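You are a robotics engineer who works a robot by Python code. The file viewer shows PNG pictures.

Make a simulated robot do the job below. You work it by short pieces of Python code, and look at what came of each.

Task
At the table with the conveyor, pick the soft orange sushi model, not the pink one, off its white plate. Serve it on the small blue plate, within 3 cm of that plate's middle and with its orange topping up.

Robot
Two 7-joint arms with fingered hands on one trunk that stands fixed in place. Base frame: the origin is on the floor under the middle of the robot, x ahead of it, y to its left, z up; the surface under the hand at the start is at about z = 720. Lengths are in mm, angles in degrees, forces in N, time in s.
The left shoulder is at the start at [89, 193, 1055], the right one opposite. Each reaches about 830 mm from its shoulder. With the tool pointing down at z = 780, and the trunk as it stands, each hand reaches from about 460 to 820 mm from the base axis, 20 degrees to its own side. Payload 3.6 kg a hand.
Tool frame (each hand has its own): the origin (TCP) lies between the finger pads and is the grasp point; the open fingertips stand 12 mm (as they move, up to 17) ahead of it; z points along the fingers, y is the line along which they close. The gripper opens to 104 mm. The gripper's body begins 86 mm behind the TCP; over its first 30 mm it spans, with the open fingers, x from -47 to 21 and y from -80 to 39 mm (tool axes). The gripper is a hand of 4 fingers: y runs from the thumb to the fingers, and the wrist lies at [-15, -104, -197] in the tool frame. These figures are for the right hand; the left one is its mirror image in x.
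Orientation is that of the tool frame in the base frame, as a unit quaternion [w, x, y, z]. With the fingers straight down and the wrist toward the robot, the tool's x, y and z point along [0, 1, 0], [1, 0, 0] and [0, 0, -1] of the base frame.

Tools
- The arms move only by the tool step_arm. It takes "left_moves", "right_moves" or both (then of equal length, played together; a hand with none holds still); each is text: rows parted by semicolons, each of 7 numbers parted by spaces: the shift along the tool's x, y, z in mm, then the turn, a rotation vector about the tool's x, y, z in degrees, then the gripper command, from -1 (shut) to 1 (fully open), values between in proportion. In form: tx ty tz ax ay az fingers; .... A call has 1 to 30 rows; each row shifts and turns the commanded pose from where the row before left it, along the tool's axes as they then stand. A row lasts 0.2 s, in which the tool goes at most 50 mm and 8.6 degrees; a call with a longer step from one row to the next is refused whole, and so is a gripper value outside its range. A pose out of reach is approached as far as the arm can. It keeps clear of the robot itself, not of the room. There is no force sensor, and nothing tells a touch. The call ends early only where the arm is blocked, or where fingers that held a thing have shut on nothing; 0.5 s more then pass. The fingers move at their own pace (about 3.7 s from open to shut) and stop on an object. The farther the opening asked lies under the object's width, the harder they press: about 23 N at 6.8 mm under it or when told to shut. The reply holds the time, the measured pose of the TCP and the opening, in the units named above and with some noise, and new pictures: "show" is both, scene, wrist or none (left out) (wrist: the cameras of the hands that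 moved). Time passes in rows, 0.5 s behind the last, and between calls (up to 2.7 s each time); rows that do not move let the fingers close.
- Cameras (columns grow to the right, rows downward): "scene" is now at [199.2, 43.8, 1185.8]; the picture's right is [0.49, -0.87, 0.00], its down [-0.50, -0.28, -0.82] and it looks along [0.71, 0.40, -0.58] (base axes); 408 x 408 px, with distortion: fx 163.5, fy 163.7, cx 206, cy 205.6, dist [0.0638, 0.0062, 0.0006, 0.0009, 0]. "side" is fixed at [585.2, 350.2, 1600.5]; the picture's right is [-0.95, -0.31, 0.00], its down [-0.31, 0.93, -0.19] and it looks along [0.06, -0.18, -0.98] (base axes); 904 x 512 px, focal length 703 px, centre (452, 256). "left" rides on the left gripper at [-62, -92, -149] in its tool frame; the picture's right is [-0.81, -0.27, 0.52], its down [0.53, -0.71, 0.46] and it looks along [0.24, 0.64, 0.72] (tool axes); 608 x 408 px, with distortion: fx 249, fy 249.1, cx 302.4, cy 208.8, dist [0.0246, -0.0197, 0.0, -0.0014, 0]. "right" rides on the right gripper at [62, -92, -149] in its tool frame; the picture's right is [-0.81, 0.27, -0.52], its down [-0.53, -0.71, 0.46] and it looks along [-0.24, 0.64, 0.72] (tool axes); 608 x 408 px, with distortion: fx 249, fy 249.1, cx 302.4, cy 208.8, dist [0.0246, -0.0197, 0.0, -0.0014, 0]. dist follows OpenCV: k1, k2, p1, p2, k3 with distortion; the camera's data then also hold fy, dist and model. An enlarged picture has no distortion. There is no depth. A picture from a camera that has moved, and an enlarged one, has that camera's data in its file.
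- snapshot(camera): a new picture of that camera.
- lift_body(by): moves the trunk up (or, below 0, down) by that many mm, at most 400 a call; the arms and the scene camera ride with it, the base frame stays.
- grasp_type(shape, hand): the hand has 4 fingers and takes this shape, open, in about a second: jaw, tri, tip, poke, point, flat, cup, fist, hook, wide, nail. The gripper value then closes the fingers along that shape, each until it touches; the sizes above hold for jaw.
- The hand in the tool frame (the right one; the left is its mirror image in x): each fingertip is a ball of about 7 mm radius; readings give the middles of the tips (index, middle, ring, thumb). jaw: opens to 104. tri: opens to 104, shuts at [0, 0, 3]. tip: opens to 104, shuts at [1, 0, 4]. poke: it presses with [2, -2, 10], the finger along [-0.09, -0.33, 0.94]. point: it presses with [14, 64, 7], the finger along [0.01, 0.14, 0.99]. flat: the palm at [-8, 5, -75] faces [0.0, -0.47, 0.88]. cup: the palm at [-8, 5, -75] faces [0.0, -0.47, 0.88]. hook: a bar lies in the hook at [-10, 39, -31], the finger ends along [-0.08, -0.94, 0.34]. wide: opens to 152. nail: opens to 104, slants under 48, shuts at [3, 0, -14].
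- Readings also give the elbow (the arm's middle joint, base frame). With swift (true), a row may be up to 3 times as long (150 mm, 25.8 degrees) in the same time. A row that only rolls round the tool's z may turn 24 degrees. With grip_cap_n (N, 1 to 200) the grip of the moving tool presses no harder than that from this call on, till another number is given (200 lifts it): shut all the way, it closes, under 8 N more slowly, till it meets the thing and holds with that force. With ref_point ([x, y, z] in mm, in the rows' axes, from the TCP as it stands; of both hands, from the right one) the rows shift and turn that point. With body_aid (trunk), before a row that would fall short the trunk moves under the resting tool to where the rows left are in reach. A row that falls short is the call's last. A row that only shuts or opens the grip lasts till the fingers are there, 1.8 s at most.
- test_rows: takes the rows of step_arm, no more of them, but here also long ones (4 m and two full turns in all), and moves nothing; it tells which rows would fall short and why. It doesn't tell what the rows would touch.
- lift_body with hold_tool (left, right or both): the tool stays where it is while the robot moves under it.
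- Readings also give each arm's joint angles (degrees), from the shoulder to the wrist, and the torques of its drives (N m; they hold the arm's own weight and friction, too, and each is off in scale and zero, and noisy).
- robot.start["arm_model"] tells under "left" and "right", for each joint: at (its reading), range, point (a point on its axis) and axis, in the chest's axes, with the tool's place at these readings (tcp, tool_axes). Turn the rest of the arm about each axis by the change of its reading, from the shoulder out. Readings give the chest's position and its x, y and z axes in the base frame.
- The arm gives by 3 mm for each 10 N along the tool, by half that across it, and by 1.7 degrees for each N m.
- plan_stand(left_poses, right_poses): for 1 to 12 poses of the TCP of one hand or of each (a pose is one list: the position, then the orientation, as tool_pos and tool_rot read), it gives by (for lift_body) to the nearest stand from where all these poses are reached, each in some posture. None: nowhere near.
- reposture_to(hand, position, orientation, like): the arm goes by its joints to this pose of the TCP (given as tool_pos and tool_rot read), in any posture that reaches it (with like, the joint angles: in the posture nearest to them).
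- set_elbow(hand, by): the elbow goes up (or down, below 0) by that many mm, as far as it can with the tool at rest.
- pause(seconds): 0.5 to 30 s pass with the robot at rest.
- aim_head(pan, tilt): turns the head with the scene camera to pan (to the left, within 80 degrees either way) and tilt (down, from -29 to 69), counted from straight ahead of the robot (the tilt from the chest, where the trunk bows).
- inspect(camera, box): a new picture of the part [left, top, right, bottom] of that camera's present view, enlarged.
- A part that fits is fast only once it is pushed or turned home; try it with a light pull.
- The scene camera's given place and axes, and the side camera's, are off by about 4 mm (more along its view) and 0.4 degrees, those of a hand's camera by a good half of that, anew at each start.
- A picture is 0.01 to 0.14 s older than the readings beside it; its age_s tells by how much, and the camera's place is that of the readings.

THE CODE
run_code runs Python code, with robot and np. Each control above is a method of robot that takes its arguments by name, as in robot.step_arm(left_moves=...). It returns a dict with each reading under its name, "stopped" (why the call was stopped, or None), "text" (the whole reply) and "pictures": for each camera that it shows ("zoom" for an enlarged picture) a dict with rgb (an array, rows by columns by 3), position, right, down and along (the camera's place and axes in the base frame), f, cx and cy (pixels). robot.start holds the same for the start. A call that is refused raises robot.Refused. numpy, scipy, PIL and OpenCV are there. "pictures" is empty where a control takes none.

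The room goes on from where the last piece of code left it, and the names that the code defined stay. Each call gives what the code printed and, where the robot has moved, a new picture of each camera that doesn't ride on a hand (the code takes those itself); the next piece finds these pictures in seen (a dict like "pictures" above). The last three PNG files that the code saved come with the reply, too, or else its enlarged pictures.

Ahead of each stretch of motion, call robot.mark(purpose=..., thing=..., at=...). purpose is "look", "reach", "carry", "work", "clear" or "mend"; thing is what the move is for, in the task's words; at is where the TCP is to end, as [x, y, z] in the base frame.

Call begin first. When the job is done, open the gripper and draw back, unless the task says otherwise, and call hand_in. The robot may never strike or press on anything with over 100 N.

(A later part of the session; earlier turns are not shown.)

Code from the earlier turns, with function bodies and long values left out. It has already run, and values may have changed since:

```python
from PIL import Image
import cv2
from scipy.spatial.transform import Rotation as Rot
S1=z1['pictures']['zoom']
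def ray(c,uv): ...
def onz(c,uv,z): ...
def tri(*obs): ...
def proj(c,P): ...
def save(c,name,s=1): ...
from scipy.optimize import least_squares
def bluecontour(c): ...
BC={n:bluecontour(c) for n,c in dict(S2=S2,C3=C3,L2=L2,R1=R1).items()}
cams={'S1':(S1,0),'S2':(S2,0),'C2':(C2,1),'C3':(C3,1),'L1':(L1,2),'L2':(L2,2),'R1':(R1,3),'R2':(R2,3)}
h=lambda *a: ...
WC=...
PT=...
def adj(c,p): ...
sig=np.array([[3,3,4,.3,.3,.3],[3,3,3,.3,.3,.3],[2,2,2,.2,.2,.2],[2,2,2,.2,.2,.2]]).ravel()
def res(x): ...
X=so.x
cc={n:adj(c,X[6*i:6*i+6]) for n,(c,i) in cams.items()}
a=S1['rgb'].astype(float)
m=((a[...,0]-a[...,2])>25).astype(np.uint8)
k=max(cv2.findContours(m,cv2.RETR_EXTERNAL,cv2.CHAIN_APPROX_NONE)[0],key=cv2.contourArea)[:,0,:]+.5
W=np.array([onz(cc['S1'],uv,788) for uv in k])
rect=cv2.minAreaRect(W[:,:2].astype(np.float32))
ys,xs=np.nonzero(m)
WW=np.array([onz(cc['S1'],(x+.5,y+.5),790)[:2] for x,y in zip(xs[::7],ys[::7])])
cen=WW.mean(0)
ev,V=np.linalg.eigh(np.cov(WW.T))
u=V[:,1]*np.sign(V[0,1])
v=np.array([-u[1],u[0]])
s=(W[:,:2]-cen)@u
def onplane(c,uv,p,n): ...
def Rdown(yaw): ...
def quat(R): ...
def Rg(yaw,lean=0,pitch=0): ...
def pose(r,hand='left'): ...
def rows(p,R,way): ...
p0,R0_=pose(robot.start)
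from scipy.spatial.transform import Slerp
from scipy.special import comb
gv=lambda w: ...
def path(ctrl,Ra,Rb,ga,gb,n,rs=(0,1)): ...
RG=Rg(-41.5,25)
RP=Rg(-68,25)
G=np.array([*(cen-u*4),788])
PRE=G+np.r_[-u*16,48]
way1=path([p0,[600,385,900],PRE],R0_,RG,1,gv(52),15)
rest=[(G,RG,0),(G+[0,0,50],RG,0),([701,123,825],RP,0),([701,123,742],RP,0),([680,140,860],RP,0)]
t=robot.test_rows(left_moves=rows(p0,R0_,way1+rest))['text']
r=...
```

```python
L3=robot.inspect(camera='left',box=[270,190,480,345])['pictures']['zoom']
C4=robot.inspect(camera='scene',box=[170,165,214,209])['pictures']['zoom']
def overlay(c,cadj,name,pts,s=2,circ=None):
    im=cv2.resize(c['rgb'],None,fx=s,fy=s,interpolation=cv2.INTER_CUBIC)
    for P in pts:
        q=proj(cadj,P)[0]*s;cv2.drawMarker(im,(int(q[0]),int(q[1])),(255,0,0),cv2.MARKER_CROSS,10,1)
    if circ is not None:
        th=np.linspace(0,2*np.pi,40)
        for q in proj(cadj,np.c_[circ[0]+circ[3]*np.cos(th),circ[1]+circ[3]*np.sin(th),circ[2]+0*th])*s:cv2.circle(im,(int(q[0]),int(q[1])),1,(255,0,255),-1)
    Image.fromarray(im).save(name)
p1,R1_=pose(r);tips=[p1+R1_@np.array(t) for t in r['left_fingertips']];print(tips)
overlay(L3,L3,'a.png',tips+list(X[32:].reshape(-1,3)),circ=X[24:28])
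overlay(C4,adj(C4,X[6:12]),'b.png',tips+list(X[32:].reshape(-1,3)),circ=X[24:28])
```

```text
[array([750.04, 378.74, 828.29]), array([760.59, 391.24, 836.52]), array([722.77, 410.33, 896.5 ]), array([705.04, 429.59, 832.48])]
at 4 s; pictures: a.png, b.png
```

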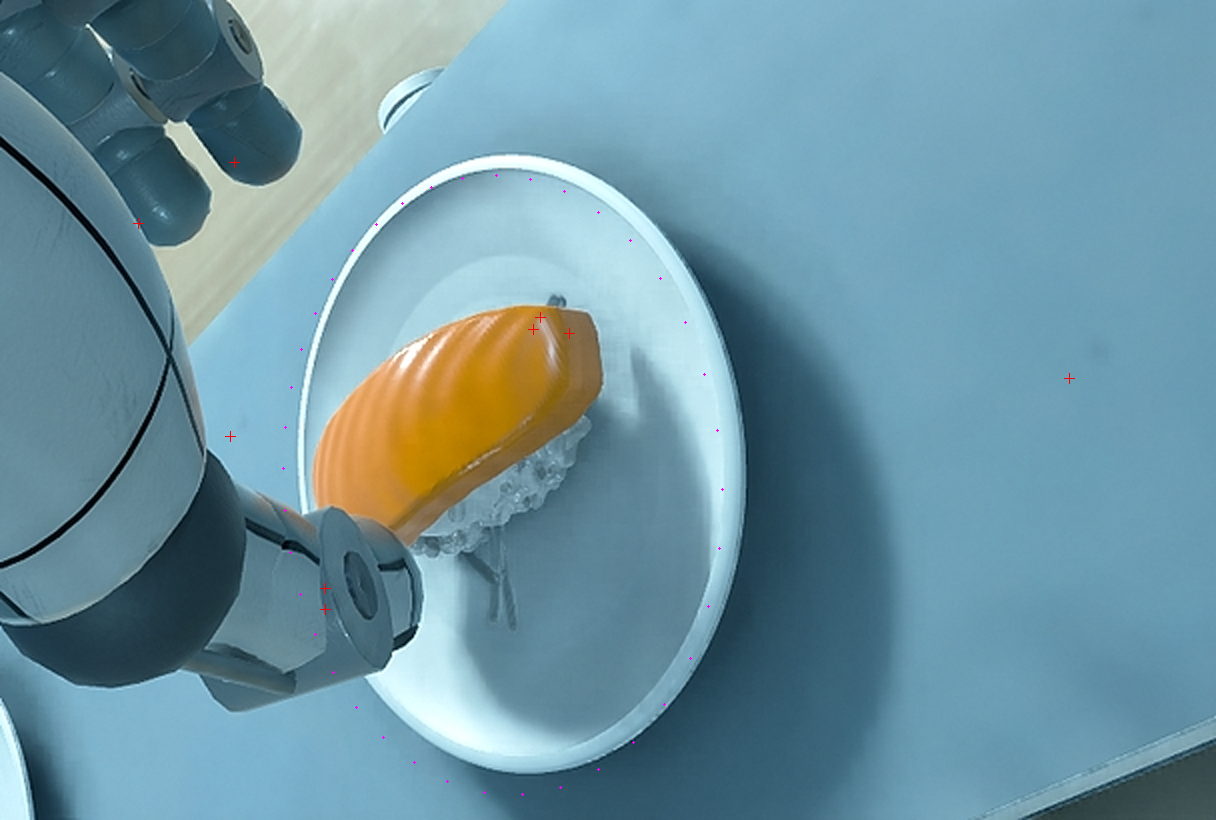

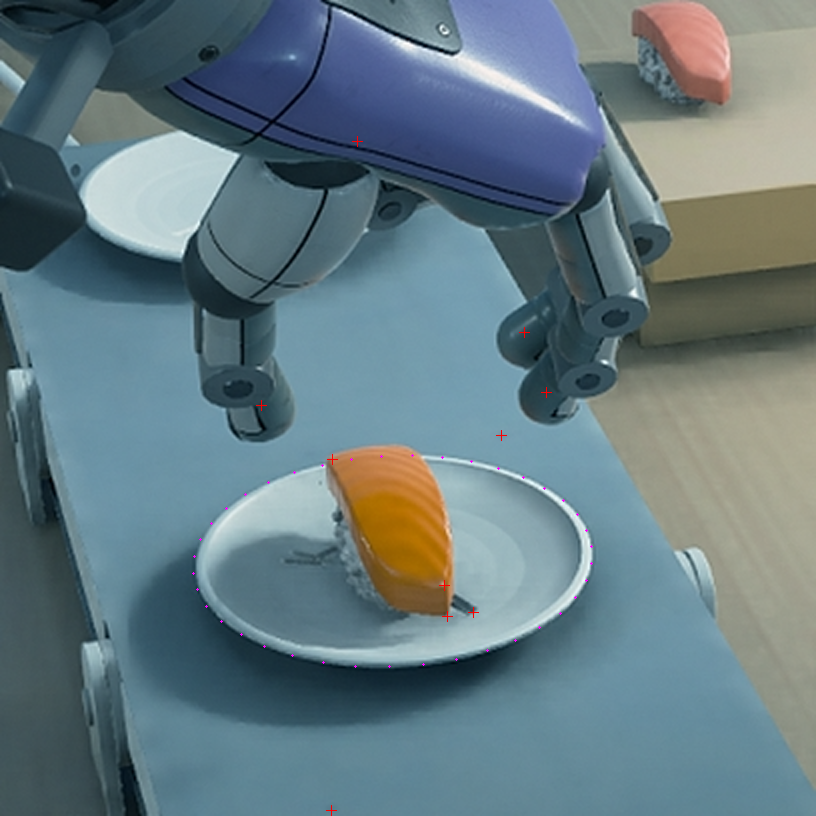

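```python
def adj2(c,p):
    B=np.stack([c['right'],c['down'],c['along']],1)
    return adj(c,np.r_[B@p[:3],B@p[3:]])
cams['L3']=(L3,2);cams['C4']=(C4,1)
WC['L3']=h((515,154),(745,465),(528,773),(297,450),(385,216),(660,217),(676,700),(400,717))
PT[0]['L3']=h(557,297);PT[3]['L3']=h(1098,350)
PT.append({'S1':(447,352),'L3':h(513,628),'L1':h(474,657),'C2':h(242,394)})
TIP=[('L3',h(255,138),tips[0]),('L3',h(165,200),tips[1]),('C4',h(549,395),tips[0]),('C4',h(527,339),tips[1]),('C4',h(263,410),tips[3])]
def res(x):
    cc={n:adj2(c,x[6*i:6*i+6]) for n,(c,i) in cams.items()}
    r=list(x[:24]/sig)
    for D,q in ((WC,x[24:28]),(BC,x[28:32])):
        for n,pts in D.items():
            for uv in pts:r.append((np.linalg.norm(onz(cc[n],uv,q[2])[:2]-q[:2])-q[3])/1.0)
    for j,o in enumerate(PT):
        p=x[32+3*j:35+3*j]
        for n,uv in o.items():
            a,d=ray(cc[n],uv);r+=list(np.cross(p-a,d)/0.5)
    for n,uv,p in TIP:
        a,d=ray(cc[n],uv);r+=list(np.cross(p-a,d)/0.8)
    return np.array(r)
so=least_squares(res,np.r_[np.zeros(24),X[24:],735,450,767],loss='soft_l1');X2=so.x
print(so.cost);print(X2[:24].reshape(4,6));print(X2[24:32]);print(X2[32:].reshape(-1,3))
print(np.sqrt(np.diag(np.linalg.inv(so.jac.T@so.jac)))[24:32])
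cc={n:adj2(c,X2[6*i:6*i+6]) for n,(c,i) in cams.items()}
WW=np.array([onz(cc['S1'],(x+.5,y+.5),790)[:2] for x,y in zip(xs[::7],ys[::7])]);cen=WW.mean(0);print(cen)
for name,uv,off in [('top edge',(490,415),12),('low edge',(500,458),12),('top edge',(600,430),12),('low edge',(600,468),12),('corner',(353,450),9),('corner low',(397,499),9),('rice bottom',(540,561),11),('rice bottom',(620,557),11),('rice',(445,510),11),('rice',(700,520),8),('top far',(570,266),-11)]:
    p=onplane(cc['L1'],h(*uv),np.r_[cen+v*off,0],np.r_[v,0]);print(name,((p[:2]-cen)@u).round(1),p[2].round(1))
```

```text
25.98177072093713
[[ 1.45 -0.63 -4.08  0.    0.24  0.16]
 [ 2.85  1.92  0.67 -0.22  0.39 -0.15]
 [-2.3   2.95  0.02 -0.16 -0.33  0.07]
 [ 2.34  1.55 -6.43 -0.07 -0.03 -0.07]]
[744.1  422.12 773.27  50.81 703.54 123.3  731.65  50.59]
[[738.31 394.47 768.29]
 [727.27 395.12 773.07]
 [827.47 441.55 761.87]
 [658.44 383.6  761.7 ]
 [726.65 395.13 782.32]
 [756.86 448.61 787.63]
 [734.29 449.83 767.99]]
[1.43 0.84 1.23 0.3  1.56 0.69 1.67 0.23]
[742.1  421.49]
top edge -6.5 796.4
low edge -1.5 789.2
top edge -21.0 791.6
low edge -15.5 785.4
corner 25.8 790.7
corner low 26.9 781.2
rice bottom 10.4 769.2
rice bottom -3.4 768.4
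rice 17.5 780.3
rice -17.3 770.2
top far -7.2 795.8
at 4 s; pictures: none, as the robot has not moved
```

```python
G=np.array([*(cen-u*2.5),786.5])
way2=path([PRE,G+[-2,-2,22],G],RG,RG,gv(52),gv(44),6)
robot.mark(purpose='reach',thing='orange sushi model',at=G.tolist())
r=robot.step_arm(left_moves=rows(PRE,RG,way2)+'; 0 0 0 0 0 0 -1; 0 0 0 0 0 0 -1',grip_cap_n=4,show='wrist');print(r['text'])
L4=robot.inspect(camera='left',box=[240,170,420,330])['pictures']['zoom']
C5=robot.inspect(camera='scene',box=[170,170,214,214])['pictures']['zoom']
save(L4,'a.png',2);save(C5,'b.png',2)
```

```text
clock: 8.7
left_tool_pos: [740.9, 419.8, 788.9]
left_tool_rot: [-0.087, 0.89, 0.402, 0.199]
left_grip_width: 7.7
left_shape: tri
left_fingertips: [[-10.1, 5.4, 4.7], [9.3, 9.6, 4.9], [24.5, -5.3, -62.1], [0.9, -23.8, 3.8]]
left_joint angles: [-55.4, 138.3, 65.4, 38.4, 132.3, -34.2, -70.0]
left_joint torques: [17.13, -0.24, 4.38, -2.19, 0.33, 0.2, 0.22]
left_elbow: [336.6, 381.8, 1040.4]
right_tool_pos: [515.1, 30.0, 901.8]
right_tool_rot: [-0.001, 0.707, 0.707, -0.001]
right_grip_width: 103.7
right_shape: jaw
right_fingertips: [[5.8, 58.2, 3.1], [-11.2, 58.6, 4.6], [-28.2, 58.7, 0.3], [0.0, -58.6, 1.7]]
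right_joint angles: [139.0, 20.0, -96.3, 111.8, -115.5, 85.5, -85.9]
right_joint torques: [14.41, 0.36, 8.34, 0.2, -0.77, 0.02, -0.01]
right_elbow: [386.6, -271.9, 1126.0]
left joints allow a turn about the tool's z of: [10.0, -10.0]
trunk travel left (down, up): [-283.0, 253.0]
chest position: [73.8, 0.5, 1065.7]
chest axes: [[0.8183, 0.0001, -0.5747], [0.0, 1.0, 0.0001], [0.5747, -0.0001, 0.8183]]
head pan, tilt: [29.4, 35.3]
at 9 s; pictures: scene, side, a.png, b.png
```

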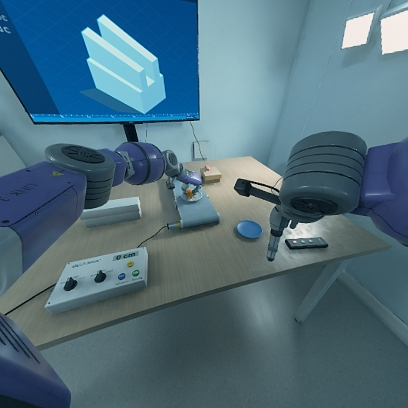

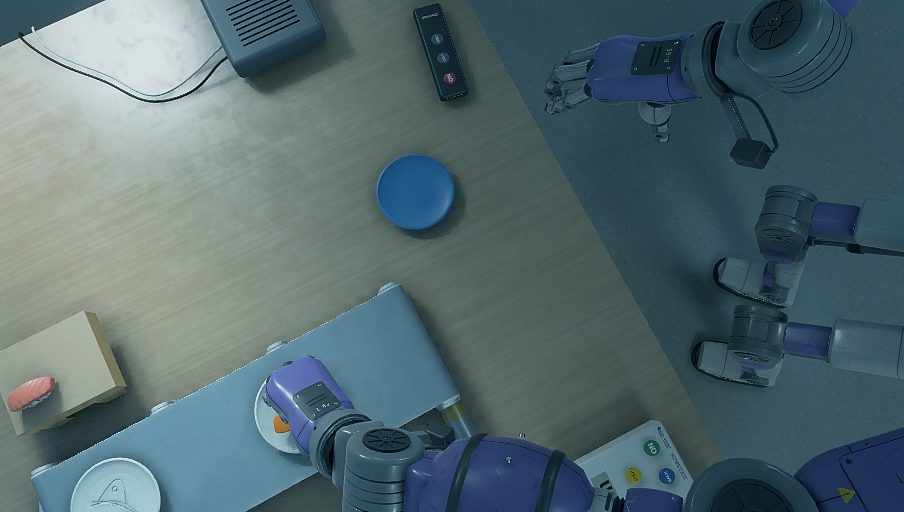

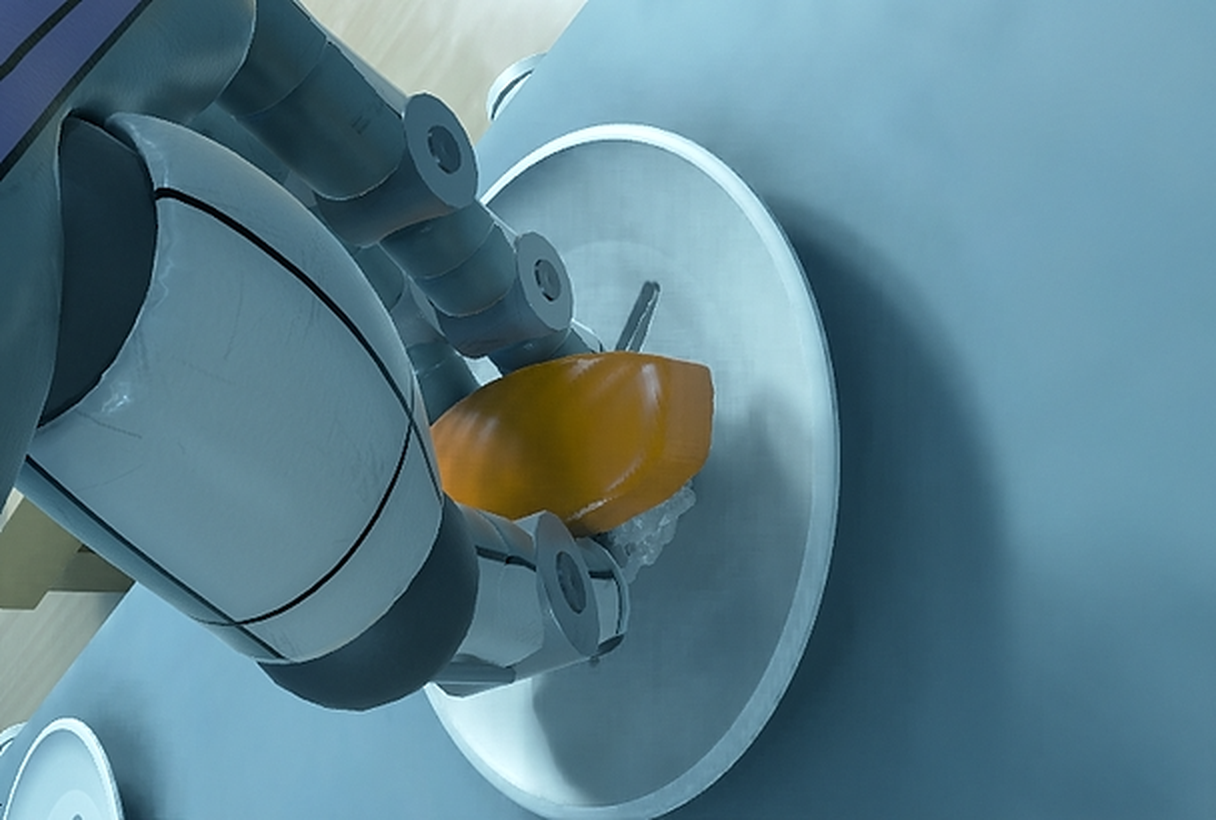

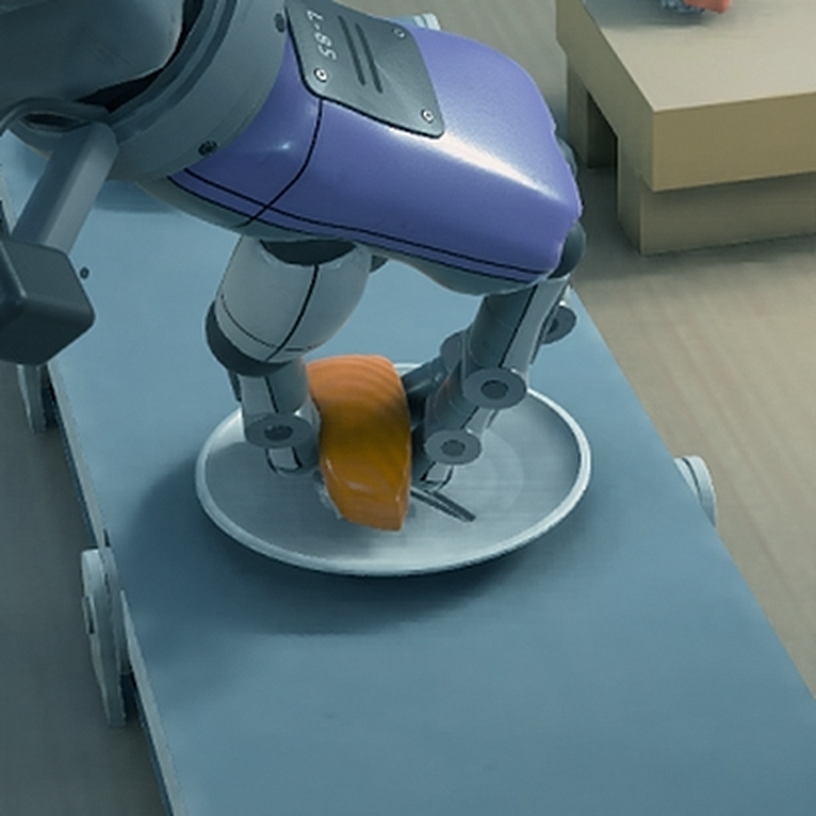

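```python
UP=G+[-4,-6,40]
way3=path([G,G+[0,0,20],UP],RG,RG,-1,-1,5)
robot.mark(purpose='carry',thing='orange sushi model',at=[704,118,744])
r=robot.step_arm(left_moves=rows(G,RG,way3),show='wrist');print(r['text'])
L5=robot.inspect(camera='left',box=[240,170,420,330])['pictures']['zoom']
C6=robot.inspect(camera='scene',box=[170,165,214,209])['pictures']['zoom']
save(L5,'a.png',2);save(C6,'b.png',2)
```

```text
clock: 10.1
left_tool_pos: [736.4, 412.5, 827.4]
left_tool_rot: [-0.088, 0.89, 0.401, 0.198]
left_grip_width: 7.5
left_shape: tri
left_fingertips: [[-10.1, 5.4, 4.7], [9.3, 9.6, 4.9], [24.5, -5.3, -62.1], [0.9, -23.8, 3.8]]
left_joint angles: [-48.1, 135.6, 61.2, 46.1, 128.0, -34.8, -62.6]
left_joint torques: [18.56, 0.75, 5.67, -2.98, 0.28, 0.63, 0.18]
left_elbow: [328.4, 395.4, 1070.2]
right_tool_pos: [515.3, 30.2, 901.7]
right_tool_rot: [-0.001, 0.707, 0.707, -0.001]
right_grip_width: 103.7
right_shape: jaw
right_fingertips: [[5.8, 58.2, 3.1], [-11.2, 58.6, 4.6], [-28.2, 58.7, 0.3], [0.0, -58.6, 1.7]]
right_joint angles: [139.0, 20.0, -96.3, 111.8, -115.5, 85.5, -85.9]
right_joint torques: [14.41, 0.35, 8.5, 0.3, -0.75, 0.02, 0.01]
right_elbow: [386.6, -271.9, 1126.0]
left joints allow a turn about the tool's z of: [10.0, -10.0]
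trunk travel left (down, up): [-283.0, 253.0]
chest position: [74.1, 0.6, 1065.7]
chest axes: [[0.8182, 0.0, -0.5749], [0.0, 1.0, 0.0], [0.5749, 0.0, 0.8182]]
head pan, tilt: [29.4, 35.3]
at 10 s; pictures: scene, side, a.png, b.png
```

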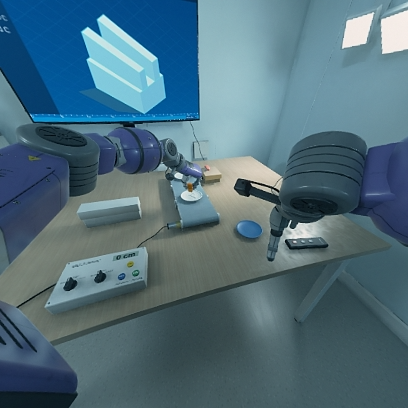

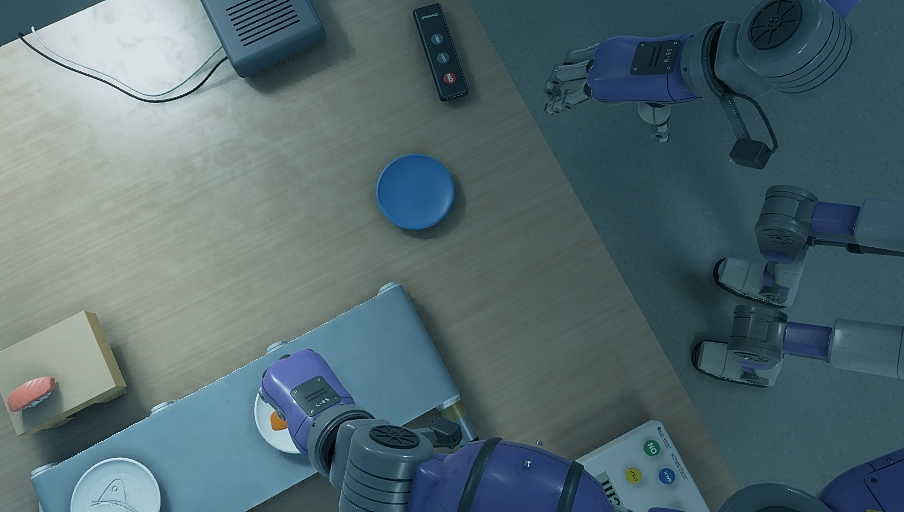

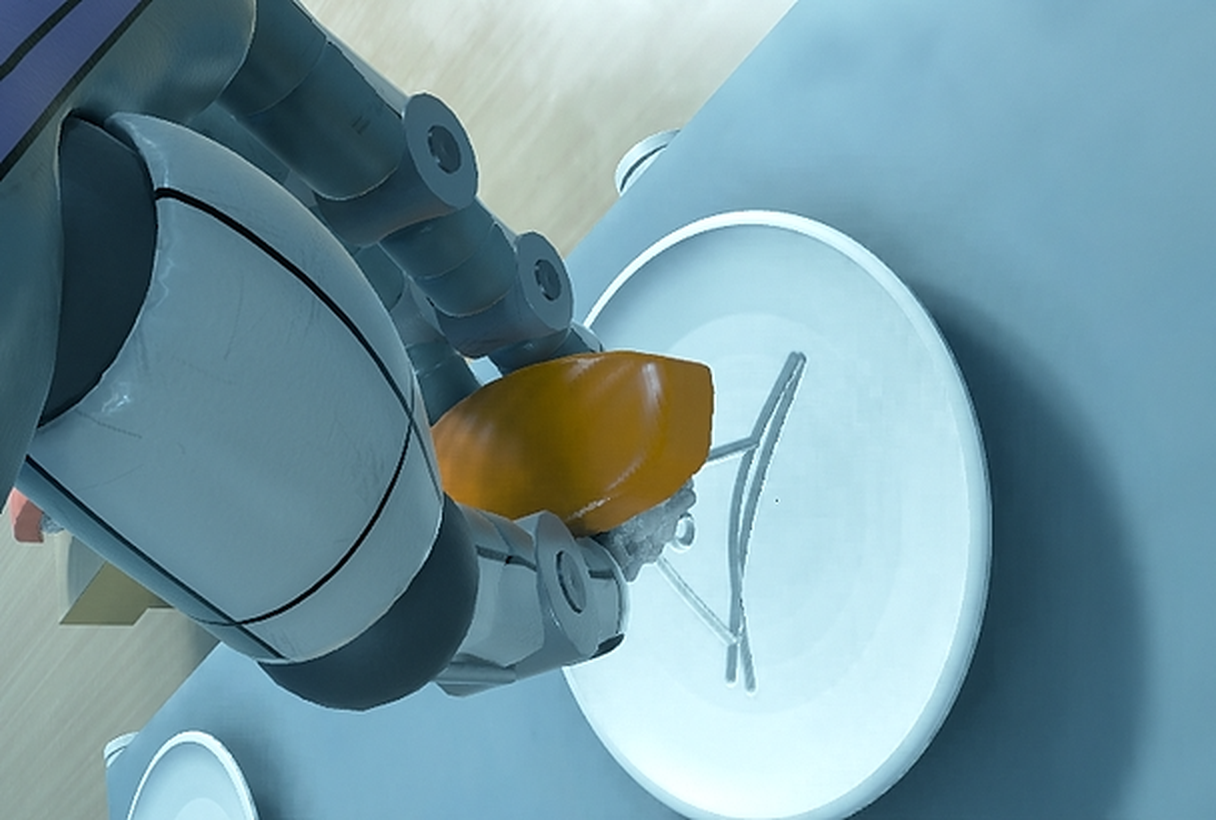

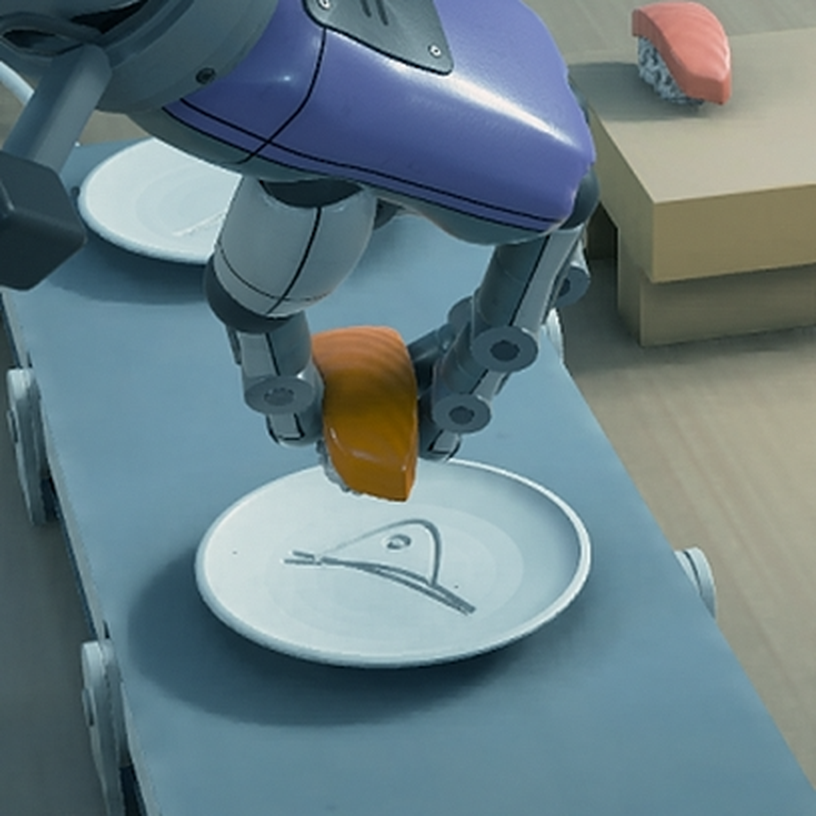

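```python
aL=lambda c:adj2(c,X2[12:18]);aC=lambda c:adj2(c,X2[6:12]);aS=lambda c:adj2(c,X2[0:6]);aR=lambda c:adj2(c,X2[18:24])
print('white plate floor',tri((aL(L5),h(755,443)),(aC(C6),h(432,585))),tri((aL(L5),h(683,528)),(aC(C6),h(398,542))))
B=X2[28:30]
off=RP@np.array([2,-6,0])
PL=np.array([*(B-off[:2]),746.]);HOV=PL+[0,0,16]
way4=path([UP,[722,330,850],[*PL[:2],865],HOV],RG,RP,-1,-1,18,rs=(0,0.75))
for w in way4[::2]:print(w[0])
t=robot.test_rows(left_moves=rows(UP,RG,way4+[(PL,RP,-1)]))['text'];print(t)
if t.startswith('every row'):
    robot.mark(purpose='carry',thing='orange sushi model',at=PL.tolist())
    r=robot.step_arm(left_moves=rows(UP,RG,way4),show='wrist');print(r['text'])
    L6=robot.inspect(camera='left',box=[240,170,420,330])['pictures']['zoom']
    C7=robot.inspect(camera='scene',box=[227,203,271,247])['pictures']['zoom']
    R3=robot.inspect(camera='right',box=[165,115,293,202])['pictures']['zoom']
    save(L6,'a.png',2);save(C7,'b.png',2);save(R3,'c.png',2)
```

```text
white plate floor (array([744.72, 411.73, 766.91]), [0.6, 0.6]) (array([757.29, 430.42, 767.27]), [0.7, 0.7])
[735.96 410.74 827.29]
[732.67 389.48 832.28]
[727.64 351.52 838.59]
[721.92 302.09 843.  ]
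[716.14 246.87 842.72]
[710.85 192.22 834.74]
[706.67 146.54 815.57]
[704.51 121.76 786.49]
[704.11 117.12 765.02]
every row is in reach
left fingertips at the last pose, as now bent (base frame): [[700.0, 109.0, 738.0], [717.0, 112.0, 746.0], [699.0, 121.0, 814.0], [698.0, 140.0, 744.0]]
clock: 14.1
left_tool_pos: [704.4, 117.1, 763.9]
left_tool_rot: [-0.04, 0.958, 0.189, 0.213]
left_grip_width: 7.5
left_shape: tri
left_fingertips: [[-10.1, 5.4, 4.7], [9.3, 9.6, 4.9], [24.5, -5.3, -62.1], [0.9, -23.8, 3.8]]
left_joint angles: [-62.5, 146.7, 82.4, 71.2, 87.8, -33.1, -37.8]
left_joint torques: [18.87, -0.1, 7.5, -0.7, 0.23, 0.76, 0.14]
left_elbow: [365.1, 342.4, 1014.4]
right_tool_pos: [515.3, 30.1, 901.5]
right_tool_rot: [-0.001, 0.707, 0.707, -0.001]
right_grip_width: 103.7
right_shape: jaw
right_fingertips: [[5.8, 58.2, 3.1], [-11.2, 58.6, 4.6], [-28.2, 58.7, 0.3], [0.0, -58.6, 1.7]]
right_joint angles: [138.8, 20.0, -96.2, 111.8, -115.7, 85.6, -85.9]
right_joint torques: [14.8, 0.19, 8.5, 0.13, -0.74, 0.03, 0.0]
right_elbow: [386.6, -271.9, 1126.0]
left joints allow a turn about the tool's z of: [0.0, 0.0]
trunk travel left (down, up): [-283.0, 253.0]
chest position: [74.0, 0.6, 1066.2]
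chest axes: [[0.8184, 0.0, -0.5746], [0.0, 1.0, 0.0], [0.5746, 0.0, 0.8184]]
head pan, tilt: [29.4, 35.3]
at 14 s; pictures: scene, side, a.png, b.png, c.png
```

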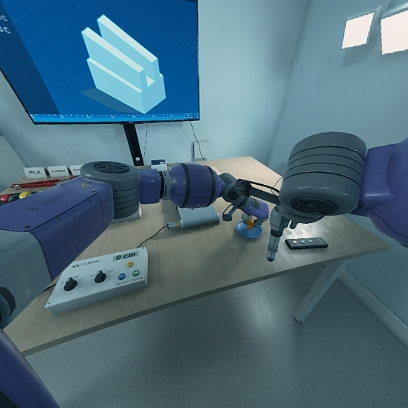

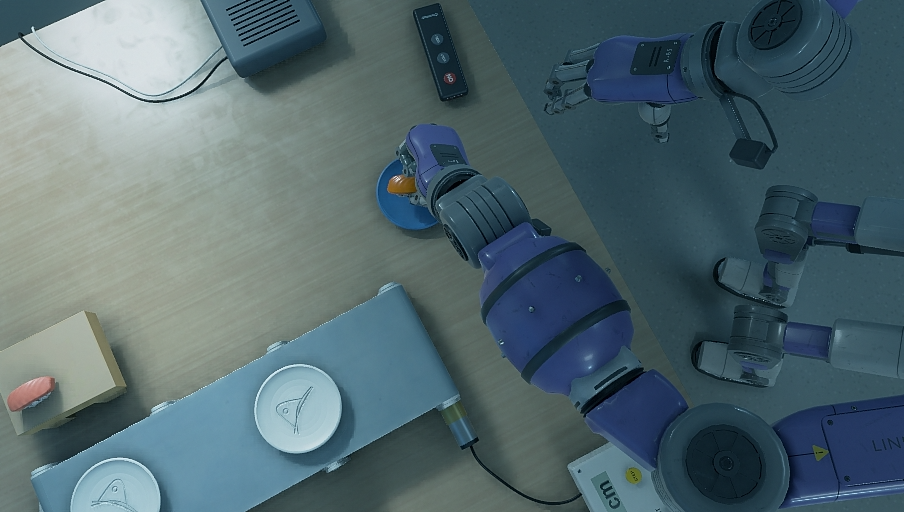

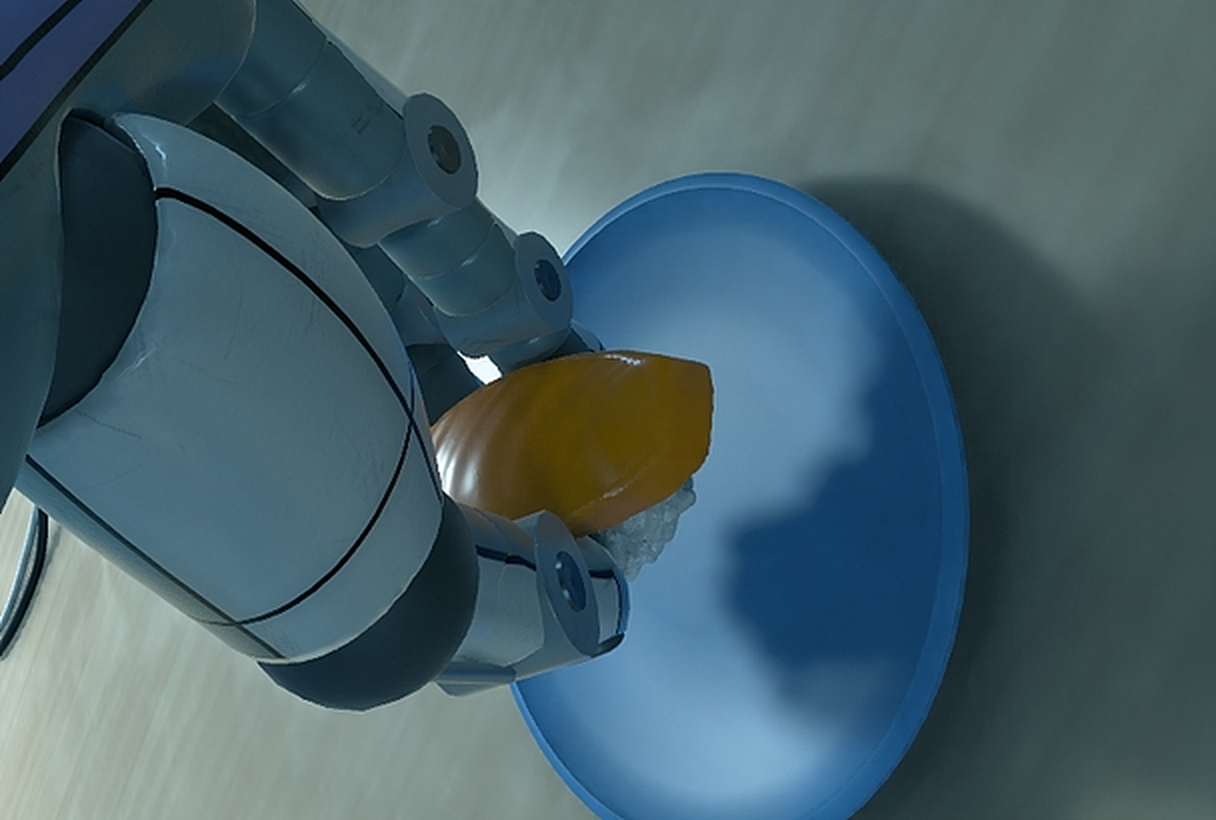

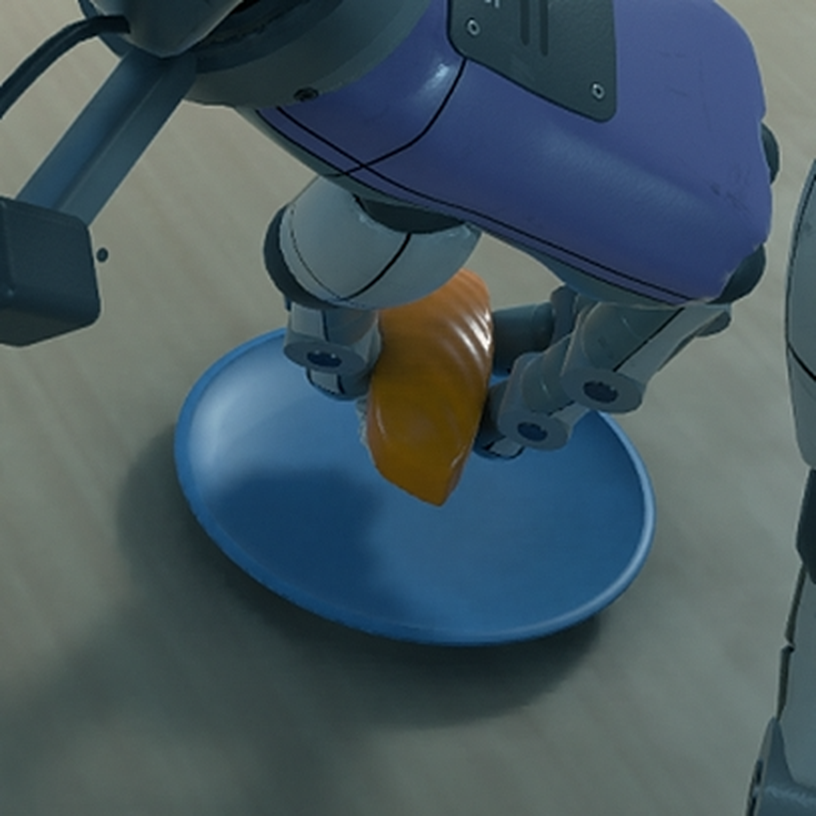

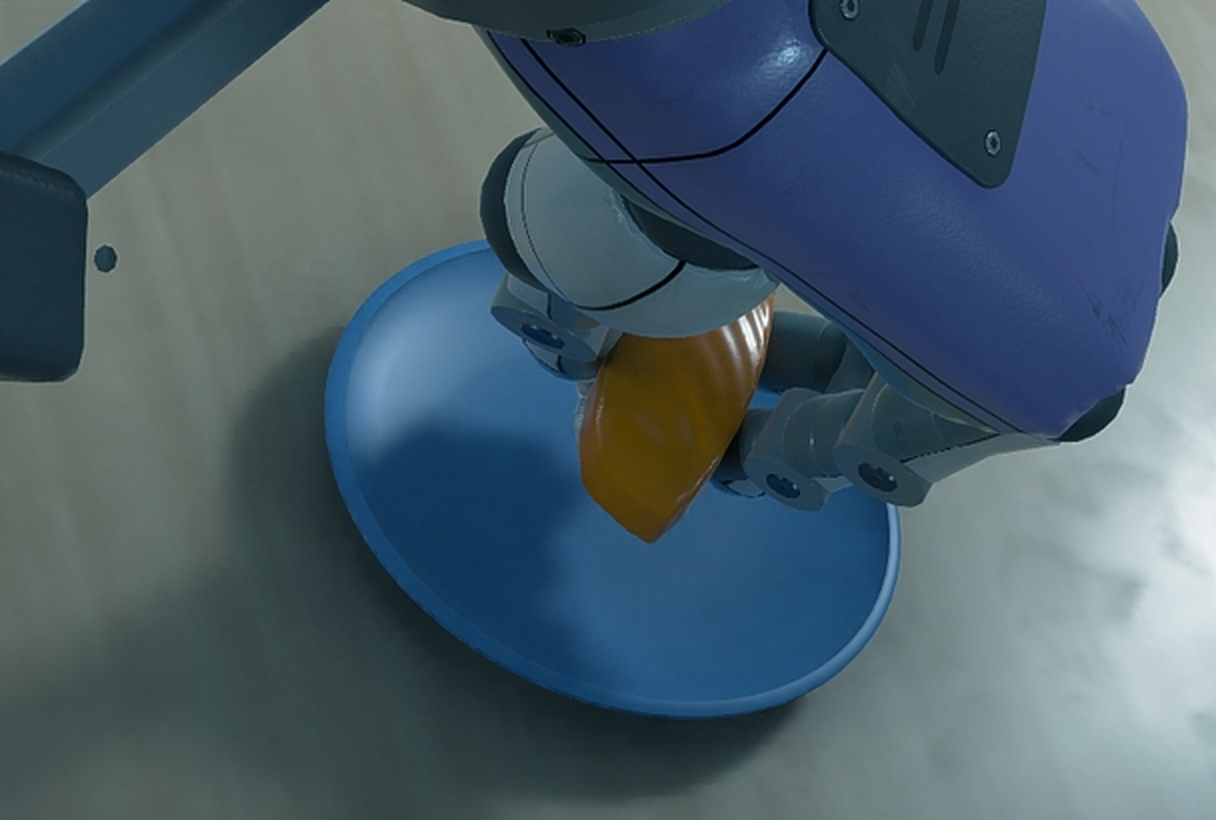

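```python
pts=h((720,172),(969,520),(565,257),(513,688),(860,815),(870,240),(940,700),(635,196),(940,370))
c=aL(L6)
f=lambda q:[np.linalg.norm(onz(c,uv,q[2])[:2]-q[:2])-50.6 for uv in pts]
s_=least_squares(f,[704,123,731]);print(s_.x,s_.fun)
# table height from wood grain: side vs right hand camera
Sg=robot.inspect(camera='side',box=[250,130,370,290])['pictures']['zoom']
def ortho(c,ca,z,x0,x1,y0,y1):
    gx,gy=np.meshgrid(np.arange(x0,x1,.5),np.arange(y0,y1,.5));uv=proj(ca,np.c_[gx.ravel(),gy.ravel(),np.full(gx.size,z)]).astype(np.float32)
    g=cv2.remap(c['rgb'].astype(np.float32).mean(2),uv[:,0].reshape(gx.shape),uv[:,1].reshape(gx.shape),cv2.INTER_LINEAR)
    return cv2.GaussianBlur(g,(0,0),2)-cv2.GaussianBlur(g,(0,0),10)
Rf=robot.snapshot(camera='right')['pictures']['right'];Sf=seen['side']
for reg in [(660,740,190,230),(590,630,60,130),(780,860,170,250)]:
    cor=np.array([[x,y,720] for x in reg[:2] for y in reg[2:]],float);ims=[]
    for name,c in (('right',Rf),('side',Sf)):
        q=proj(c,cor);ims.append(robot.start['pictures'][name])
    out=[]
    for z in range(708,732,2):
        a=ortho(ims[0],aR(ims[0]),z,*reg);b=ortho(ims[1],aS(ims[1]),z,*reg);out.append((z,round(float(np.corrcoef(a.ravel(),b.ravel())[0,1]),2)))
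    print(reg,out)
pc,Rc=pose(r)
PL=np.array([704,117,744.5])
way5=path([pc,PL],Rc,Rc,-1,-1,5)
OUT=np.array([672,150,860]);RO=Rg(-60,25)
way6=path([PL,PL+[-5,0,70],OUT],Rc,RO,gv(46),1,10,rs=(0.4,1))
print(robot.test_rows(left_moves=rows(pc,Rc,way5+way6))['text'])
```

```text
[705.18 125.14 731.72] [ 0.14 -0.14  0.03 -0.27  0.18  0.12  0.46  0.15 -0.7 ]
(660, 740, 190, 230) [(708, 0.8), (710, 0.81), (712, 0.8), (714, 0.79), (716, 0.78), (718, 0.77), (720, 0.74), (722, 0.69), (724, 0.6), (726, 0.5), (728, 0.39), (730, 0.3)]
(590, 630, 60, 130) [(708, 0.64), (710, 0.67), (712, 0.69), (714, 0.7), (716, 0.71), (718, 0.69), (720, 0.63), (722, 0.53), (724, 0.38), (726, 0.21), (728, 0.06), (730, -0.06)]
(780, 860, 170, 250) [(708, 0.31), (710, 0.44), (712, 0.55), (714, 0.64), (716, 0.67), (718, 0.66), (720, 0.58), (722, 0.39), (724, 0.14), (726, -0.08), (728, -0.22), (730, -0.28)]
every row is in reach
left fingertips at the last pose, as now bent (base frame): [[669.0, 141.0, 850.0], [686.0, 146.0, 858.0], [667.0, 152.0, 926.0], [663.0, 171.0, 856.0]]
at 14 s; pictures: scene, side, 055_zoom.png
```

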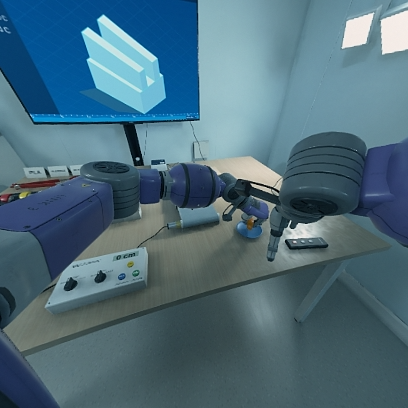

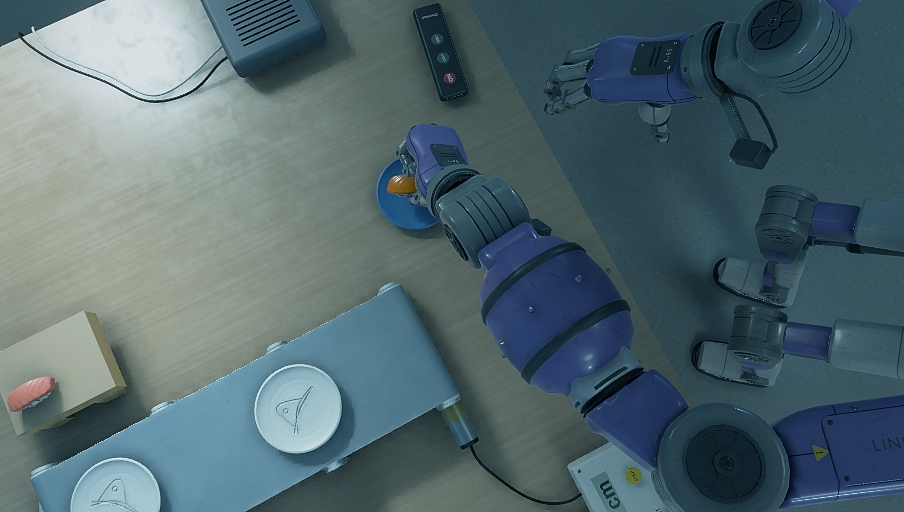

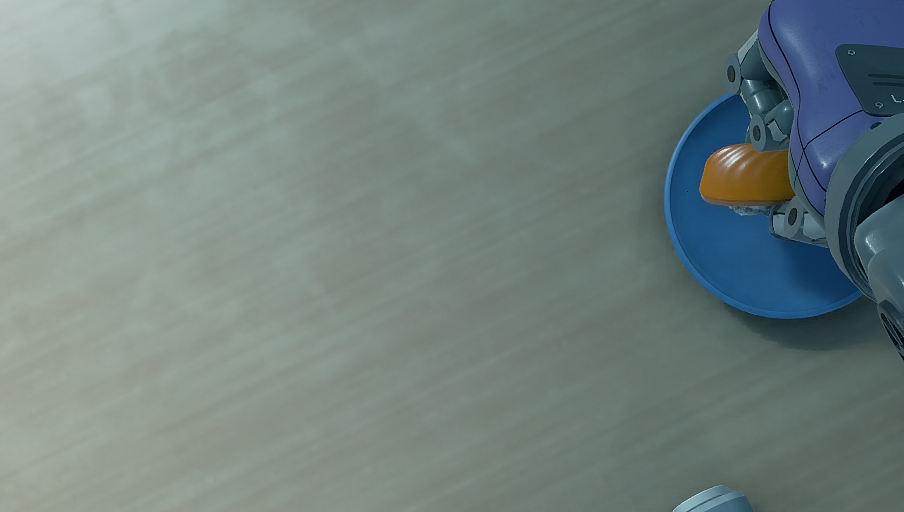

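```python
PL=np.array([704.4,118.5,742.5])
way5=path([pc,PL],Rc,Rc,-1,-1,5)
robot.mark(purpose='carry',thing='orange sushi model',at=PL.tolist())
r=robot.step_arm(left_moves=rows(pc,Rc,way5),show='wrist');print(r['text'])
L7=robot.inspect(camera='left',box=[240,170,420,330])['pictures']['zoom']
C8=robot.inspect(camera='scene',box=[227,203,271,247])['pictures']['zoom']
S3=robot.inspect(camera='side',box=[350,130,490,260])['pictures']['zoom']
save(L7,'a.png',2);save(C8,'b.png',2);save(S3,'c.png',1)
```

```text
clock: 15.2
left_tool_pos: [702.5, 119.1, 746.7]
left_tool_rot: [-0.039, 0.958, 0.188, 0.215]
left_grip_width: 7.5
left_shape: tri
left_fingertips: [[-10.1, 5.4, 4.7], [9.3, 9.6, 4.9], [24.5, -5.3, -62.1], [0.9, -23.8, 3.8]]
left_joint angles: [-67.3, 146.7, 87.4, 70.2, 84.2, -33.8, -38.9]
left_joint torques: [15.96, -1.59, 5.82, 0.19, 0.11, 0.28, 0.23]
left_elbow: [360.3, 341.6, 993.4]
left hand out of reach, approached as far as the arm can: row 5 (row 5: joint 1, 2 at its end (1 is at the shoulder); short by 3.0 mm and 0.0 degrees)
right_tool_pos: [514.9, 30.1, 901.9]
right_tool_rot: [-0.001, 0.707, 0.707, -0.001]
right_grip_width: 103.7
right_shape: jaw
right_fingertips: [[5.8, 58.2, 3.1], [-11.2, 58.6, 4.6], [-28.2, 58.7, 0.3], [0.0, -58.6, 1.7]]
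right_joint angles: [138.7, 20.0, -96.2, 111.8, -115.7, 85.5, -85.9]
right_joint torques: [14.36, 0.08, 8.39, 0.09, -0.77, 0.01, 0.0]
right_elbow: [386.6, -271.9, 1126.0]
left joints allow a turn about the tool's z of: [0.0, 0.0]
trunk travel left (down, up): [-283.0, 253.0]
chest position: [72.2, -0.2, 1066.5]
chest axes: [[0.8191, 0.0, -0.5737], [0.0, 1.0, 0.0001], [0.5737, -0.0001, 0.8191]]
head pan, tilt: [29.4, 35.3]
at 15 s; pictures: scene, side, a.png, b.png, c.png
```

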